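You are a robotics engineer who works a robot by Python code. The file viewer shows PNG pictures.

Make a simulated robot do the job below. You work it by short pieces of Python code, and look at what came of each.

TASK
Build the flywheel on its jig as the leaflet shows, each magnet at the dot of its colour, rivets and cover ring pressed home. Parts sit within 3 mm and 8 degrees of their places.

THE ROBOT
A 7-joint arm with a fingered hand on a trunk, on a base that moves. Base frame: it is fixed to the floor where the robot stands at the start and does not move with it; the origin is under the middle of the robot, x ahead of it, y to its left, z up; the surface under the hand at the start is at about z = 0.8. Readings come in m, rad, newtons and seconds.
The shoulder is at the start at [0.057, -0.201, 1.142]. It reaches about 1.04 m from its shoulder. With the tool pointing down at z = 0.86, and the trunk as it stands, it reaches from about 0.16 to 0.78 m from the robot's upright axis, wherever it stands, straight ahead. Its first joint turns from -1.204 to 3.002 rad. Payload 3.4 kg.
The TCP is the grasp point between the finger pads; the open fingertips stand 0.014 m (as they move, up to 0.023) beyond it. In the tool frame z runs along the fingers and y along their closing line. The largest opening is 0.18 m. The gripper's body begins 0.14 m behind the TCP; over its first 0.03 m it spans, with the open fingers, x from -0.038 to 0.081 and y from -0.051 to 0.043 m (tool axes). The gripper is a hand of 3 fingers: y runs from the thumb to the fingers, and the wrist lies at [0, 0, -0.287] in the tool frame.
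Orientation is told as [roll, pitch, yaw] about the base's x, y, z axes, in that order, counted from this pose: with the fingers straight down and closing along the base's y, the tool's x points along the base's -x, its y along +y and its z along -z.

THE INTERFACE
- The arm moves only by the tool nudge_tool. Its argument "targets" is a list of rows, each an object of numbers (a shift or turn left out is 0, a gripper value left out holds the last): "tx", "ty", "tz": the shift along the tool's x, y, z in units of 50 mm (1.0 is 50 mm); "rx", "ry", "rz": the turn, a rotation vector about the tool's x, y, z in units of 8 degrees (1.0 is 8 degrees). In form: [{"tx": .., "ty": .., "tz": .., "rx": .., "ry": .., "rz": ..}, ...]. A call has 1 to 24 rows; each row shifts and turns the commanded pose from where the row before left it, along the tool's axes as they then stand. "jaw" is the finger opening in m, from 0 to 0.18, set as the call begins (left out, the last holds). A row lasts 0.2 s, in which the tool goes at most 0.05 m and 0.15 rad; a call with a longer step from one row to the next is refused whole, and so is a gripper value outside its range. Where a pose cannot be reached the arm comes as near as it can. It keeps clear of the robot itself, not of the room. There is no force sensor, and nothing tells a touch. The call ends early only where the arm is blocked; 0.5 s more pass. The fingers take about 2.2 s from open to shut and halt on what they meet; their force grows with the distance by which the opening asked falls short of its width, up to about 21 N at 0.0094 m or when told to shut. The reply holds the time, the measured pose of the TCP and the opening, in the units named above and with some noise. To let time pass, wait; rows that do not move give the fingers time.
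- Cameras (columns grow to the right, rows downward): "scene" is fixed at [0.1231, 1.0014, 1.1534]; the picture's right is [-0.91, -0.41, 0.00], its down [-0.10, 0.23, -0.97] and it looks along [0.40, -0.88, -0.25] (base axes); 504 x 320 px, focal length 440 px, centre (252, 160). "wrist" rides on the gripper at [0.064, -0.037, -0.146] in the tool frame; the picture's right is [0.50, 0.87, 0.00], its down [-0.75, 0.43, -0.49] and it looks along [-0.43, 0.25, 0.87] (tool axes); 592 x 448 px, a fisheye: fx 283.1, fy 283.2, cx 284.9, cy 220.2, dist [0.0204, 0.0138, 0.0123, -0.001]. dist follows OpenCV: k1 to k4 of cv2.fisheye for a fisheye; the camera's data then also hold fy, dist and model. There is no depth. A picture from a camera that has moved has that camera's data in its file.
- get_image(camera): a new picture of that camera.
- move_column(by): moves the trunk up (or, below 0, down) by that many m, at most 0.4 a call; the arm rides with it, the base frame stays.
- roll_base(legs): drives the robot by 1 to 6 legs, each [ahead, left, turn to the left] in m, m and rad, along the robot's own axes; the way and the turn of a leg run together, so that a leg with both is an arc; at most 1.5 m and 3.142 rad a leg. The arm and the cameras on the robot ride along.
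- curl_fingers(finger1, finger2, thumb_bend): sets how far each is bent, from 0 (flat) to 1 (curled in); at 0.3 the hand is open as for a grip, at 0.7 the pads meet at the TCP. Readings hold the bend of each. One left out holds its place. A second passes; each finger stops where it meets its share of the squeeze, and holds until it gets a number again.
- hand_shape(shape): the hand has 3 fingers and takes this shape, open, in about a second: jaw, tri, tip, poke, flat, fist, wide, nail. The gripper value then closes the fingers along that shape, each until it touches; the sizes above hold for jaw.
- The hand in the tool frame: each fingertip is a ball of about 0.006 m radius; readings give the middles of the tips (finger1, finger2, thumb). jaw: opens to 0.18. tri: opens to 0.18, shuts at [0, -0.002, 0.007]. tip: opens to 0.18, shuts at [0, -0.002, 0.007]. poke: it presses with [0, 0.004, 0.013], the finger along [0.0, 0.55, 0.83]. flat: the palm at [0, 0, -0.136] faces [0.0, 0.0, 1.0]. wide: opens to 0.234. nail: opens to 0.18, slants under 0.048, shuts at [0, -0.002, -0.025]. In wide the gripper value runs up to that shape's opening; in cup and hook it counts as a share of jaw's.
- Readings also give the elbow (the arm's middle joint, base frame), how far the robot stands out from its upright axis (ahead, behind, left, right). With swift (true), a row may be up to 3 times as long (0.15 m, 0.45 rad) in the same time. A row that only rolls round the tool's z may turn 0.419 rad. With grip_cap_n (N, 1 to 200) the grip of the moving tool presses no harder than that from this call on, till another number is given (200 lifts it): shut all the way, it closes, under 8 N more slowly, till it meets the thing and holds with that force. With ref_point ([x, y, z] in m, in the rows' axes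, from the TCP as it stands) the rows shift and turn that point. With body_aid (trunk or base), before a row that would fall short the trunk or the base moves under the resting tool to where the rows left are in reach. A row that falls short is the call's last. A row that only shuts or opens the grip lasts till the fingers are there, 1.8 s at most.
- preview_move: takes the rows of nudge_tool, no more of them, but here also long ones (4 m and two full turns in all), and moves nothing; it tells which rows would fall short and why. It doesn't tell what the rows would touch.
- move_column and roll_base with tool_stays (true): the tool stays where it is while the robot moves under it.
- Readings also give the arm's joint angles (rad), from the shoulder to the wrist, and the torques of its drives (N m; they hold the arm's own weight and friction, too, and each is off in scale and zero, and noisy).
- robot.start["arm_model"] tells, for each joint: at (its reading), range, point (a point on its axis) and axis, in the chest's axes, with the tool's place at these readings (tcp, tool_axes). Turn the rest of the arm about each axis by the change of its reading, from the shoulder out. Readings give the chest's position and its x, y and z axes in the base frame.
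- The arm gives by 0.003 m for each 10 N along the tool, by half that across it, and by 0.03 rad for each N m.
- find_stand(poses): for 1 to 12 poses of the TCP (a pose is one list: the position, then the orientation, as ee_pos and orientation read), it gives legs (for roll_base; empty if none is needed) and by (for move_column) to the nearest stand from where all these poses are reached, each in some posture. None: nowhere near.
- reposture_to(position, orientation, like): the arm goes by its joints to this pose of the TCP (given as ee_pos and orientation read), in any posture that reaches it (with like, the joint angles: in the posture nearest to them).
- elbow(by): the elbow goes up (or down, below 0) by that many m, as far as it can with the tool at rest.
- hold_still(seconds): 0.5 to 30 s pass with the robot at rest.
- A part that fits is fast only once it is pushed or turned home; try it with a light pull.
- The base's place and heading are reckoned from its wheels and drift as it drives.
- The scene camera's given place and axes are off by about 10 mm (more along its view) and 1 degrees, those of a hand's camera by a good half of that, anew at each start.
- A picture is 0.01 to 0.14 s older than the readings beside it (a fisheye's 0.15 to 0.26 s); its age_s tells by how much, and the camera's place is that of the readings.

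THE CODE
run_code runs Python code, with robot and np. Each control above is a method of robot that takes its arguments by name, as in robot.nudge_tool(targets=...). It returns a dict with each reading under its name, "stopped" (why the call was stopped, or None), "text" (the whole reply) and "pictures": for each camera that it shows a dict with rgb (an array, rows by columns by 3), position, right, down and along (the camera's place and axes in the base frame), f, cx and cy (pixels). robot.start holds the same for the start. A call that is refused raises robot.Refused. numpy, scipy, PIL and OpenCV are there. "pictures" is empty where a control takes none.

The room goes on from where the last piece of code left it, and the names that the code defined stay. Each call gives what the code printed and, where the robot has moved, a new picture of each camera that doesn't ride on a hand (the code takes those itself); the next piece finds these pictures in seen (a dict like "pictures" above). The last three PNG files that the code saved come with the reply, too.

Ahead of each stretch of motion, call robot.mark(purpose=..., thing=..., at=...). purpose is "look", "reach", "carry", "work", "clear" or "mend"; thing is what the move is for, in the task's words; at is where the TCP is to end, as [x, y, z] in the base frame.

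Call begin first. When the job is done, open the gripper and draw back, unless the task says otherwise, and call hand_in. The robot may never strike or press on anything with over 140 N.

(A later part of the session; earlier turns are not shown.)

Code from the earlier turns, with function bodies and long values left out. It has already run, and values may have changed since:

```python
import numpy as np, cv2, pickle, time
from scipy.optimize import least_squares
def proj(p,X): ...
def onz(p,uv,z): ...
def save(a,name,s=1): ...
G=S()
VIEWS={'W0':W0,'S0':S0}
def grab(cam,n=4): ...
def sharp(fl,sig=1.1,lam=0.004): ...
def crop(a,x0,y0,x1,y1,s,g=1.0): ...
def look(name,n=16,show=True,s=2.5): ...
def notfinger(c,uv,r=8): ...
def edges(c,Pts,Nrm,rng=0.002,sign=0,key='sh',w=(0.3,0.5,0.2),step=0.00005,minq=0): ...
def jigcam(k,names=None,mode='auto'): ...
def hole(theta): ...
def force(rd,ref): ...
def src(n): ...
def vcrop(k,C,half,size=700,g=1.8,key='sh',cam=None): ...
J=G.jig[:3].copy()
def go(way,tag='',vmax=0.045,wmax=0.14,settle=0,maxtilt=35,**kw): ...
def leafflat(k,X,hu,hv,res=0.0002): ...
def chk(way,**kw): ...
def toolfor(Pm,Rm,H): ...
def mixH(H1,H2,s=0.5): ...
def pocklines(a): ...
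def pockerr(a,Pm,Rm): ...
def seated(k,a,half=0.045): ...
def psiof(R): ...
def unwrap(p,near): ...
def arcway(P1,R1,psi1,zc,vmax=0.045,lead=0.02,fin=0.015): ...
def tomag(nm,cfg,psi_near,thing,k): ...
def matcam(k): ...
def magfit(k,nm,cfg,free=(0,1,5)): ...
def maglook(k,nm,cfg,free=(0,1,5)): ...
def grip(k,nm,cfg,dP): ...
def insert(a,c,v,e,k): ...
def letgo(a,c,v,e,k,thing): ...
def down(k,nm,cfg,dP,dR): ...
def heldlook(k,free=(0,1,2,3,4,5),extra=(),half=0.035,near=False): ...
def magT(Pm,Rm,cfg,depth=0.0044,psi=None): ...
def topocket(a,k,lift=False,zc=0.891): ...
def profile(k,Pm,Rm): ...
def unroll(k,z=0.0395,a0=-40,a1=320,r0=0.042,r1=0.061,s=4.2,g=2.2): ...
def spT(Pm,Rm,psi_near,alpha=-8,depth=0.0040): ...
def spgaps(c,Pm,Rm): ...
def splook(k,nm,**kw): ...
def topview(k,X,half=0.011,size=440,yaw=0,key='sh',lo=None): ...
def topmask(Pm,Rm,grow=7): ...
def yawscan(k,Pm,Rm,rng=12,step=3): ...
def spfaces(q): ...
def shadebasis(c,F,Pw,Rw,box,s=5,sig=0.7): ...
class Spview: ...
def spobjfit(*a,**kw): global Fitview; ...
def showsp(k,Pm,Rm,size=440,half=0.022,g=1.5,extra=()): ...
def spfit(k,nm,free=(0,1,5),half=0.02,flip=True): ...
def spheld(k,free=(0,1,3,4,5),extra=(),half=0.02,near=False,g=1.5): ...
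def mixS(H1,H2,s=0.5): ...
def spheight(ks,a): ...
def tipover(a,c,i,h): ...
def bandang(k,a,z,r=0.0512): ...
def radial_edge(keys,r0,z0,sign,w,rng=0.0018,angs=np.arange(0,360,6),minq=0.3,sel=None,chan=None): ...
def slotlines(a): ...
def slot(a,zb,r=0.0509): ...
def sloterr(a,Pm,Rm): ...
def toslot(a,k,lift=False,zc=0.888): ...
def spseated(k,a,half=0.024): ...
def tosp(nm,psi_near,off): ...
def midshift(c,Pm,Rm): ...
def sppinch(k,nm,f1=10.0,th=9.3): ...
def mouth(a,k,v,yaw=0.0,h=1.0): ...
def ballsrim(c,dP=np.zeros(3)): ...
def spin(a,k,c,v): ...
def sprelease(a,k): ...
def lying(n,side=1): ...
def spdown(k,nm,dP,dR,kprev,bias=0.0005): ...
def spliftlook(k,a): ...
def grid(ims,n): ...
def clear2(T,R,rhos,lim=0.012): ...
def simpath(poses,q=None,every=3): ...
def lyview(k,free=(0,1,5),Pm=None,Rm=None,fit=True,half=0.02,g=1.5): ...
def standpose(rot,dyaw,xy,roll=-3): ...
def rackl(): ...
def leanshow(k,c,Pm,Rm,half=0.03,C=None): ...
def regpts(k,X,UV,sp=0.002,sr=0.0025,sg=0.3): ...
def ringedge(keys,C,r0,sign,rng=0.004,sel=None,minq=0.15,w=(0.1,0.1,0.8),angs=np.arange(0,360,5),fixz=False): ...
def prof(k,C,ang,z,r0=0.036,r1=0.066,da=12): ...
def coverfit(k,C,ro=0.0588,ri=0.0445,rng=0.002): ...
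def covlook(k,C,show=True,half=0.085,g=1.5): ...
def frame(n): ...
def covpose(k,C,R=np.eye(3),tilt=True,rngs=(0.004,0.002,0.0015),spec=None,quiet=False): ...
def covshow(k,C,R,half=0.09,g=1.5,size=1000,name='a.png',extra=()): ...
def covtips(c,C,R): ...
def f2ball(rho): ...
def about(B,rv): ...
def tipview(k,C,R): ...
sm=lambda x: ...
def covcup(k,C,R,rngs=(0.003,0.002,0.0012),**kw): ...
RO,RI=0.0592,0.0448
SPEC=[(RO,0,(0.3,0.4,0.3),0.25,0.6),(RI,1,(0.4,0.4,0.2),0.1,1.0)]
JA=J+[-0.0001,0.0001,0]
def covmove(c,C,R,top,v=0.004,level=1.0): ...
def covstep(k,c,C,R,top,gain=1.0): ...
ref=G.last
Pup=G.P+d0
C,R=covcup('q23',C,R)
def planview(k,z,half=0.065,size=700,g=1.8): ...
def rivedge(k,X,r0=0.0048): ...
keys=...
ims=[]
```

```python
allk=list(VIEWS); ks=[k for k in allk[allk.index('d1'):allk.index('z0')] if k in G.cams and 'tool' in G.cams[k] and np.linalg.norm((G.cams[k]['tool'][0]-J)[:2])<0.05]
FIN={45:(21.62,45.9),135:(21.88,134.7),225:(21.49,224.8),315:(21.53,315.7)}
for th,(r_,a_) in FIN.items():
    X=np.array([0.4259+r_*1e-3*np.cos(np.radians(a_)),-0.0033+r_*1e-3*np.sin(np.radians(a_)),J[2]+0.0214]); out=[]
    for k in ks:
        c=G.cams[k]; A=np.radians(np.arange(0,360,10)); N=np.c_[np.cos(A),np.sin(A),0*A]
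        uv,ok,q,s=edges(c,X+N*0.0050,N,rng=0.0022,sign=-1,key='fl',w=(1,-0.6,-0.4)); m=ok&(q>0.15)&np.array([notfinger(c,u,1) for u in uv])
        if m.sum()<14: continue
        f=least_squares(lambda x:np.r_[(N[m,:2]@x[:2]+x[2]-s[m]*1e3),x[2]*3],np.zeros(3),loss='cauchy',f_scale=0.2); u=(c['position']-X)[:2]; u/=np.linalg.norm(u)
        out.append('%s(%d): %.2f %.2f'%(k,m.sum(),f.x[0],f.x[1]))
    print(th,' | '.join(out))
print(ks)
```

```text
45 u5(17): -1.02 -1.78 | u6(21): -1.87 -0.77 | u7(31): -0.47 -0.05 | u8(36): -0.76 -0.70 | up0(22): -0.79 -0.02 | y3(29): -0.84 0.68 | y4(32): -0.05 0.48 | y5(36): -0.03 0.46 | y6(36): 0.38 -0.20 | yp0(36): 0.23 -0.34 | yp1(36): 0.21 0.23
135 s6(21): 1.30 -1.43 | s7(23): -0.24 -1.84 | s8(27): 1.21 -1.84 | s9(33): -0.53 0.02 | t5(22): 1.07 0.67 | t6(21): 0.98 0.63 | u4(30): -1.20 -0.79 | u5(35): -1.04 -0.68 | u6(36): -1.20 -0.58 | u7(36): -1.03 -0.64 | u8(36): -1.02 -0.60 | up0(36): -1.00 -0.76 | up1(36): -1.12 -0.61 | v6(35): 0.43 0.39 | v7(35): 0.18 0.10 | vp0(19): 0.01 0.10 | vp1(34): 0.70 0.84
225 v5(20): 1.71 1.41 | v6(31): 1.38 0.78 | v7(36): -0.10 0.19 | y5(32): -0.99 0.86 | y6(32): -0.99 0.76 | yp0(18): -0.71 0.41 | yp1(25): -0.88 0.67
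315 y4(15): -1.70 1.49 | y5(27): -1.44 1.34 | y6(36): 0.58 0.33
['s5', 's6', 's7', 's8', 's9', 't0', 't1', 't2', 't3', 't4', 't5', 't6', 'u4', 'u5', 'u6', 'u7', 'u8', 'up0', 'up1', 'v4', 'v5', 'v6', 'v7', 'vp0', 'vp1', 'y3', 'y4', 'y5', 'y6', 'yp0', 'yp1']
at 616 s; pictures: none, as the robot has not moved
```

```python
Pend=np.array([0.40,-0.10,1.0]); robot.mark(purpose='clear',thing='flywheel',at=Pend.tolist())
way1=[(G.P+[0,0,0.03],None,0.015)]; way2=[(G.P+[-0.005,-0.02,0.075],None,0.035),(Pend,None,0.035)]
assert chk(way1+way2)
r=go(way1,'up'); r=go(way2,'back',settle=4,jaw=0.18,grip_cap_n=200)
look('q24',n=30,show=True); c=jigcam('q24'); C,R=covpose('q24',C,R,spec=SPEC,rngs=(0.002,0.0015)); print(np.round((C-JA)*1e3,1))
save(np.hstack([vcrop('q24',J+[0,0,0.03],0.10,size=740,g=1.6)[0],cv2.resize(leafflat('z3',G.pts['L7'],0.04,0.04),(740,740))]),'a.png')
sc=grab('scene',12); save(crop(sharp(sc['fl'],0.9,0.02),0,0,504,320,2.8),'b.png')
```

```text
up t=617.1 pos=[4.290e-01 9.000e-04 9.051e-01] err_mm=[-0.1 -1.7  0.2] rpy=[  0.   -0.3 -59.6] rerr=[-0.15 -0.12  0.36] w=0.0956 stop=None
   q [1.648, 0.742, -1.372, 2.175, 1.634, -1.737, 0.911] tips [[0.0472, 0.0277, 0.0076], [-0.0465, 0.0262, 0.0067], [0.0004, -0.0538, 0.0069]] bend [0.49, 0.49, 0.49]
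back t=618.9 pos=[ 0.3995 -0.1001  1.0001] err_mm=[-0.5 -0.1  0.1] rpy=[  0.   -0.2 -59.6] rerr=[-0.05 -0.06  0.36] w=0.1799 stop=None
   q [1.817, 0.983, -1.286, 2.225, 1.869, -1.841, 0.766] tips [[0.0835, 0.0488, 0.0082], [-0.0831, 0.0479, 0.0078], [-0.0006, -0.0972, 0.0088]] bend [0.3, 0.3, 0.28]
q24 cam-tool [ 0.3995 -0.1007  0.9992] minus cmd [-0.55 -0.67 -0.75] [-0.16  0.01  0.32]
q24 ['L0', 'L1', 'L3', 'L7', 'L8', 'L12', 'L13', 'Yf', 'Rl', 'Yn', 'Wn', 'Rr'] d [ 0.3 -0.5  0.8] [0.02 0.11 0.05] res 0.2 tool-cmd [-4.5 -3.7  0.1]
  q24 centre [ 0.4256 -0.0028  0.8523] tilt xy [0.38 0.1 ] n 115 mad 0.06
[ 0.1  0.1 42.7]
at 619 s; pictures: scene, q24.png, a.png, b.png
```

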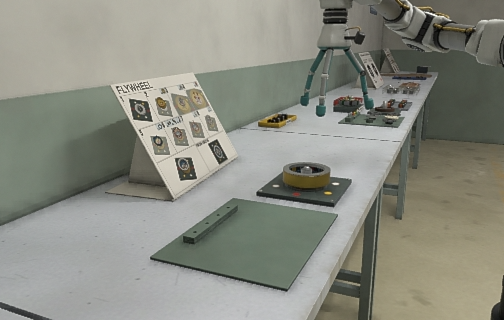

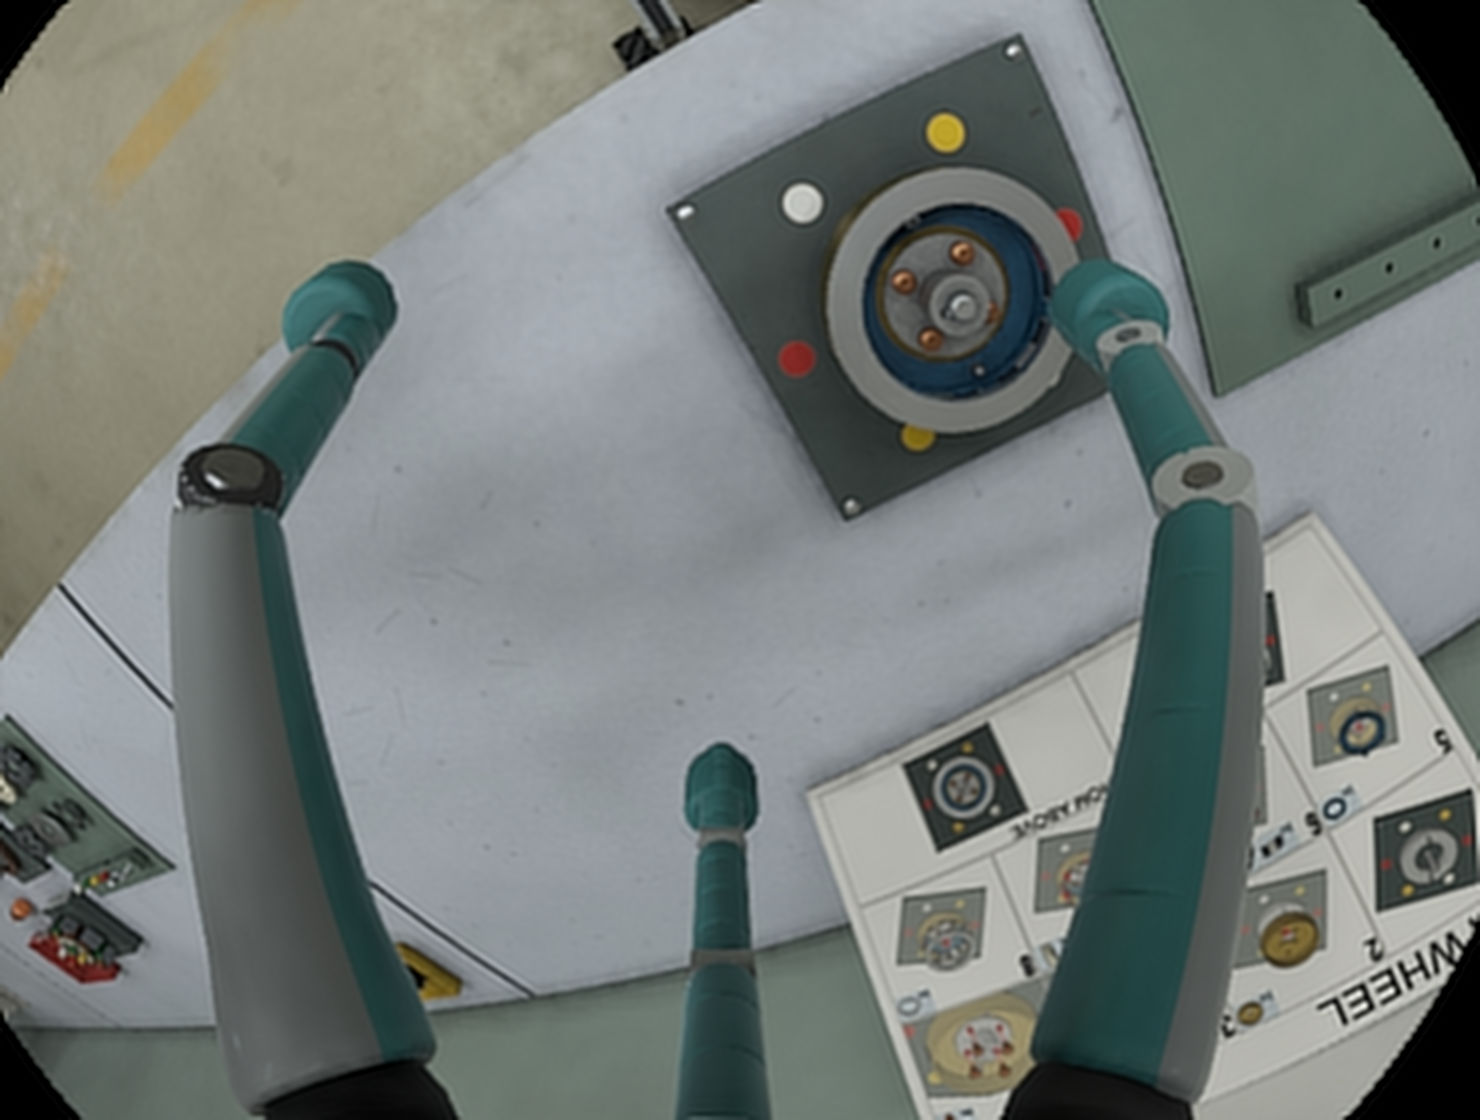

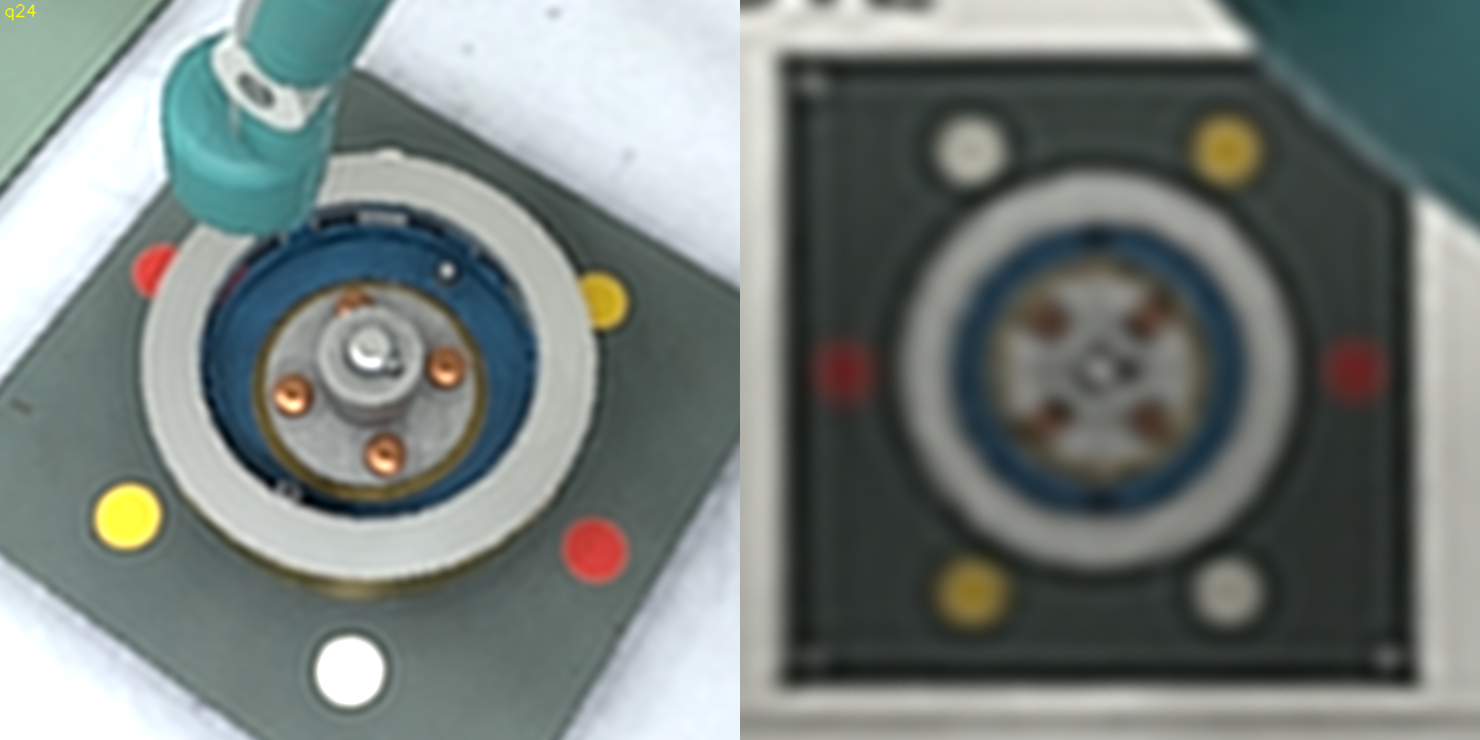

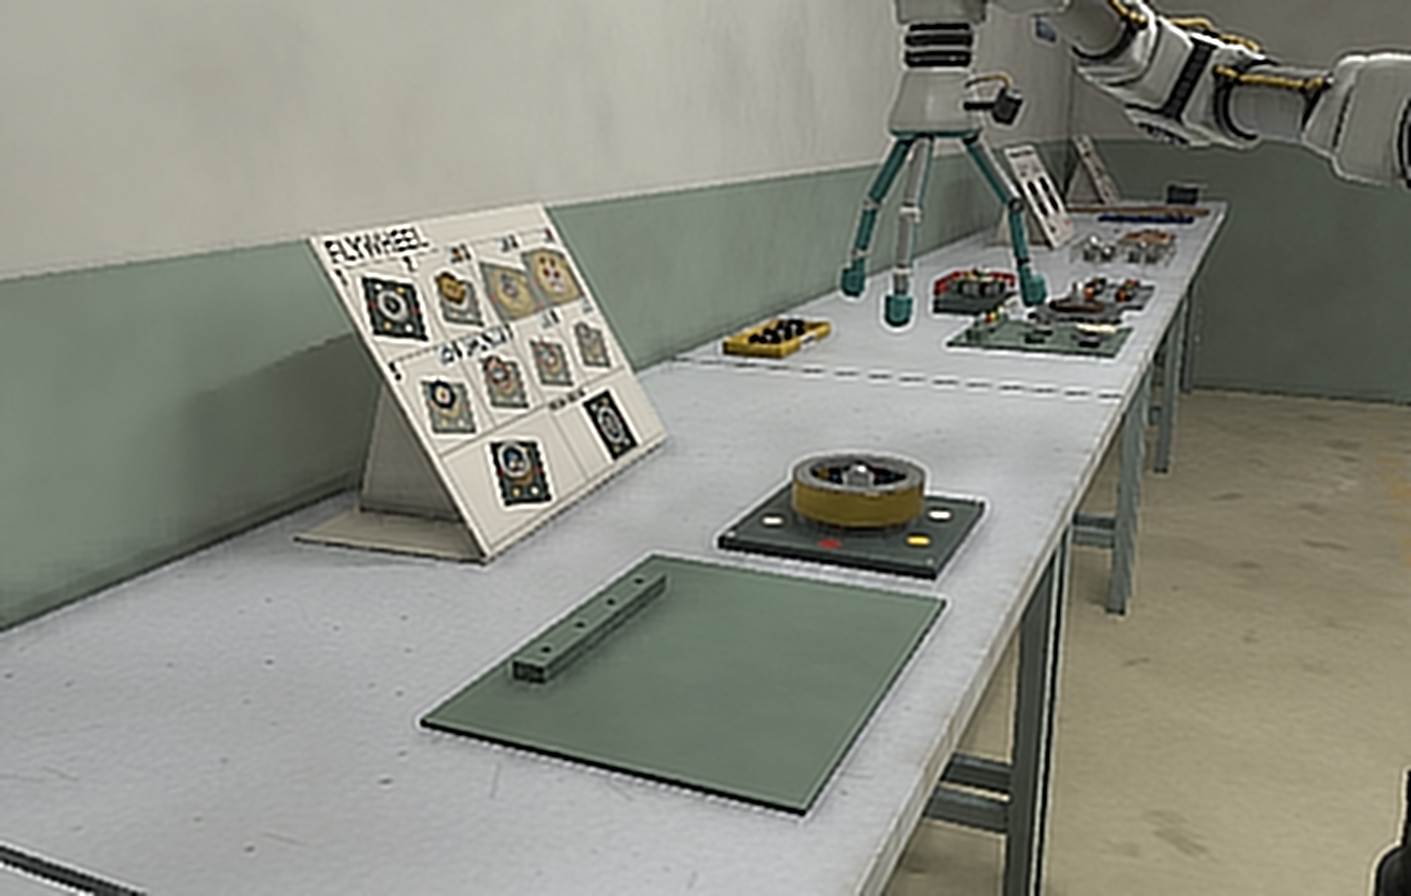

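Request:
hand_in()

```text
Handed in.
```

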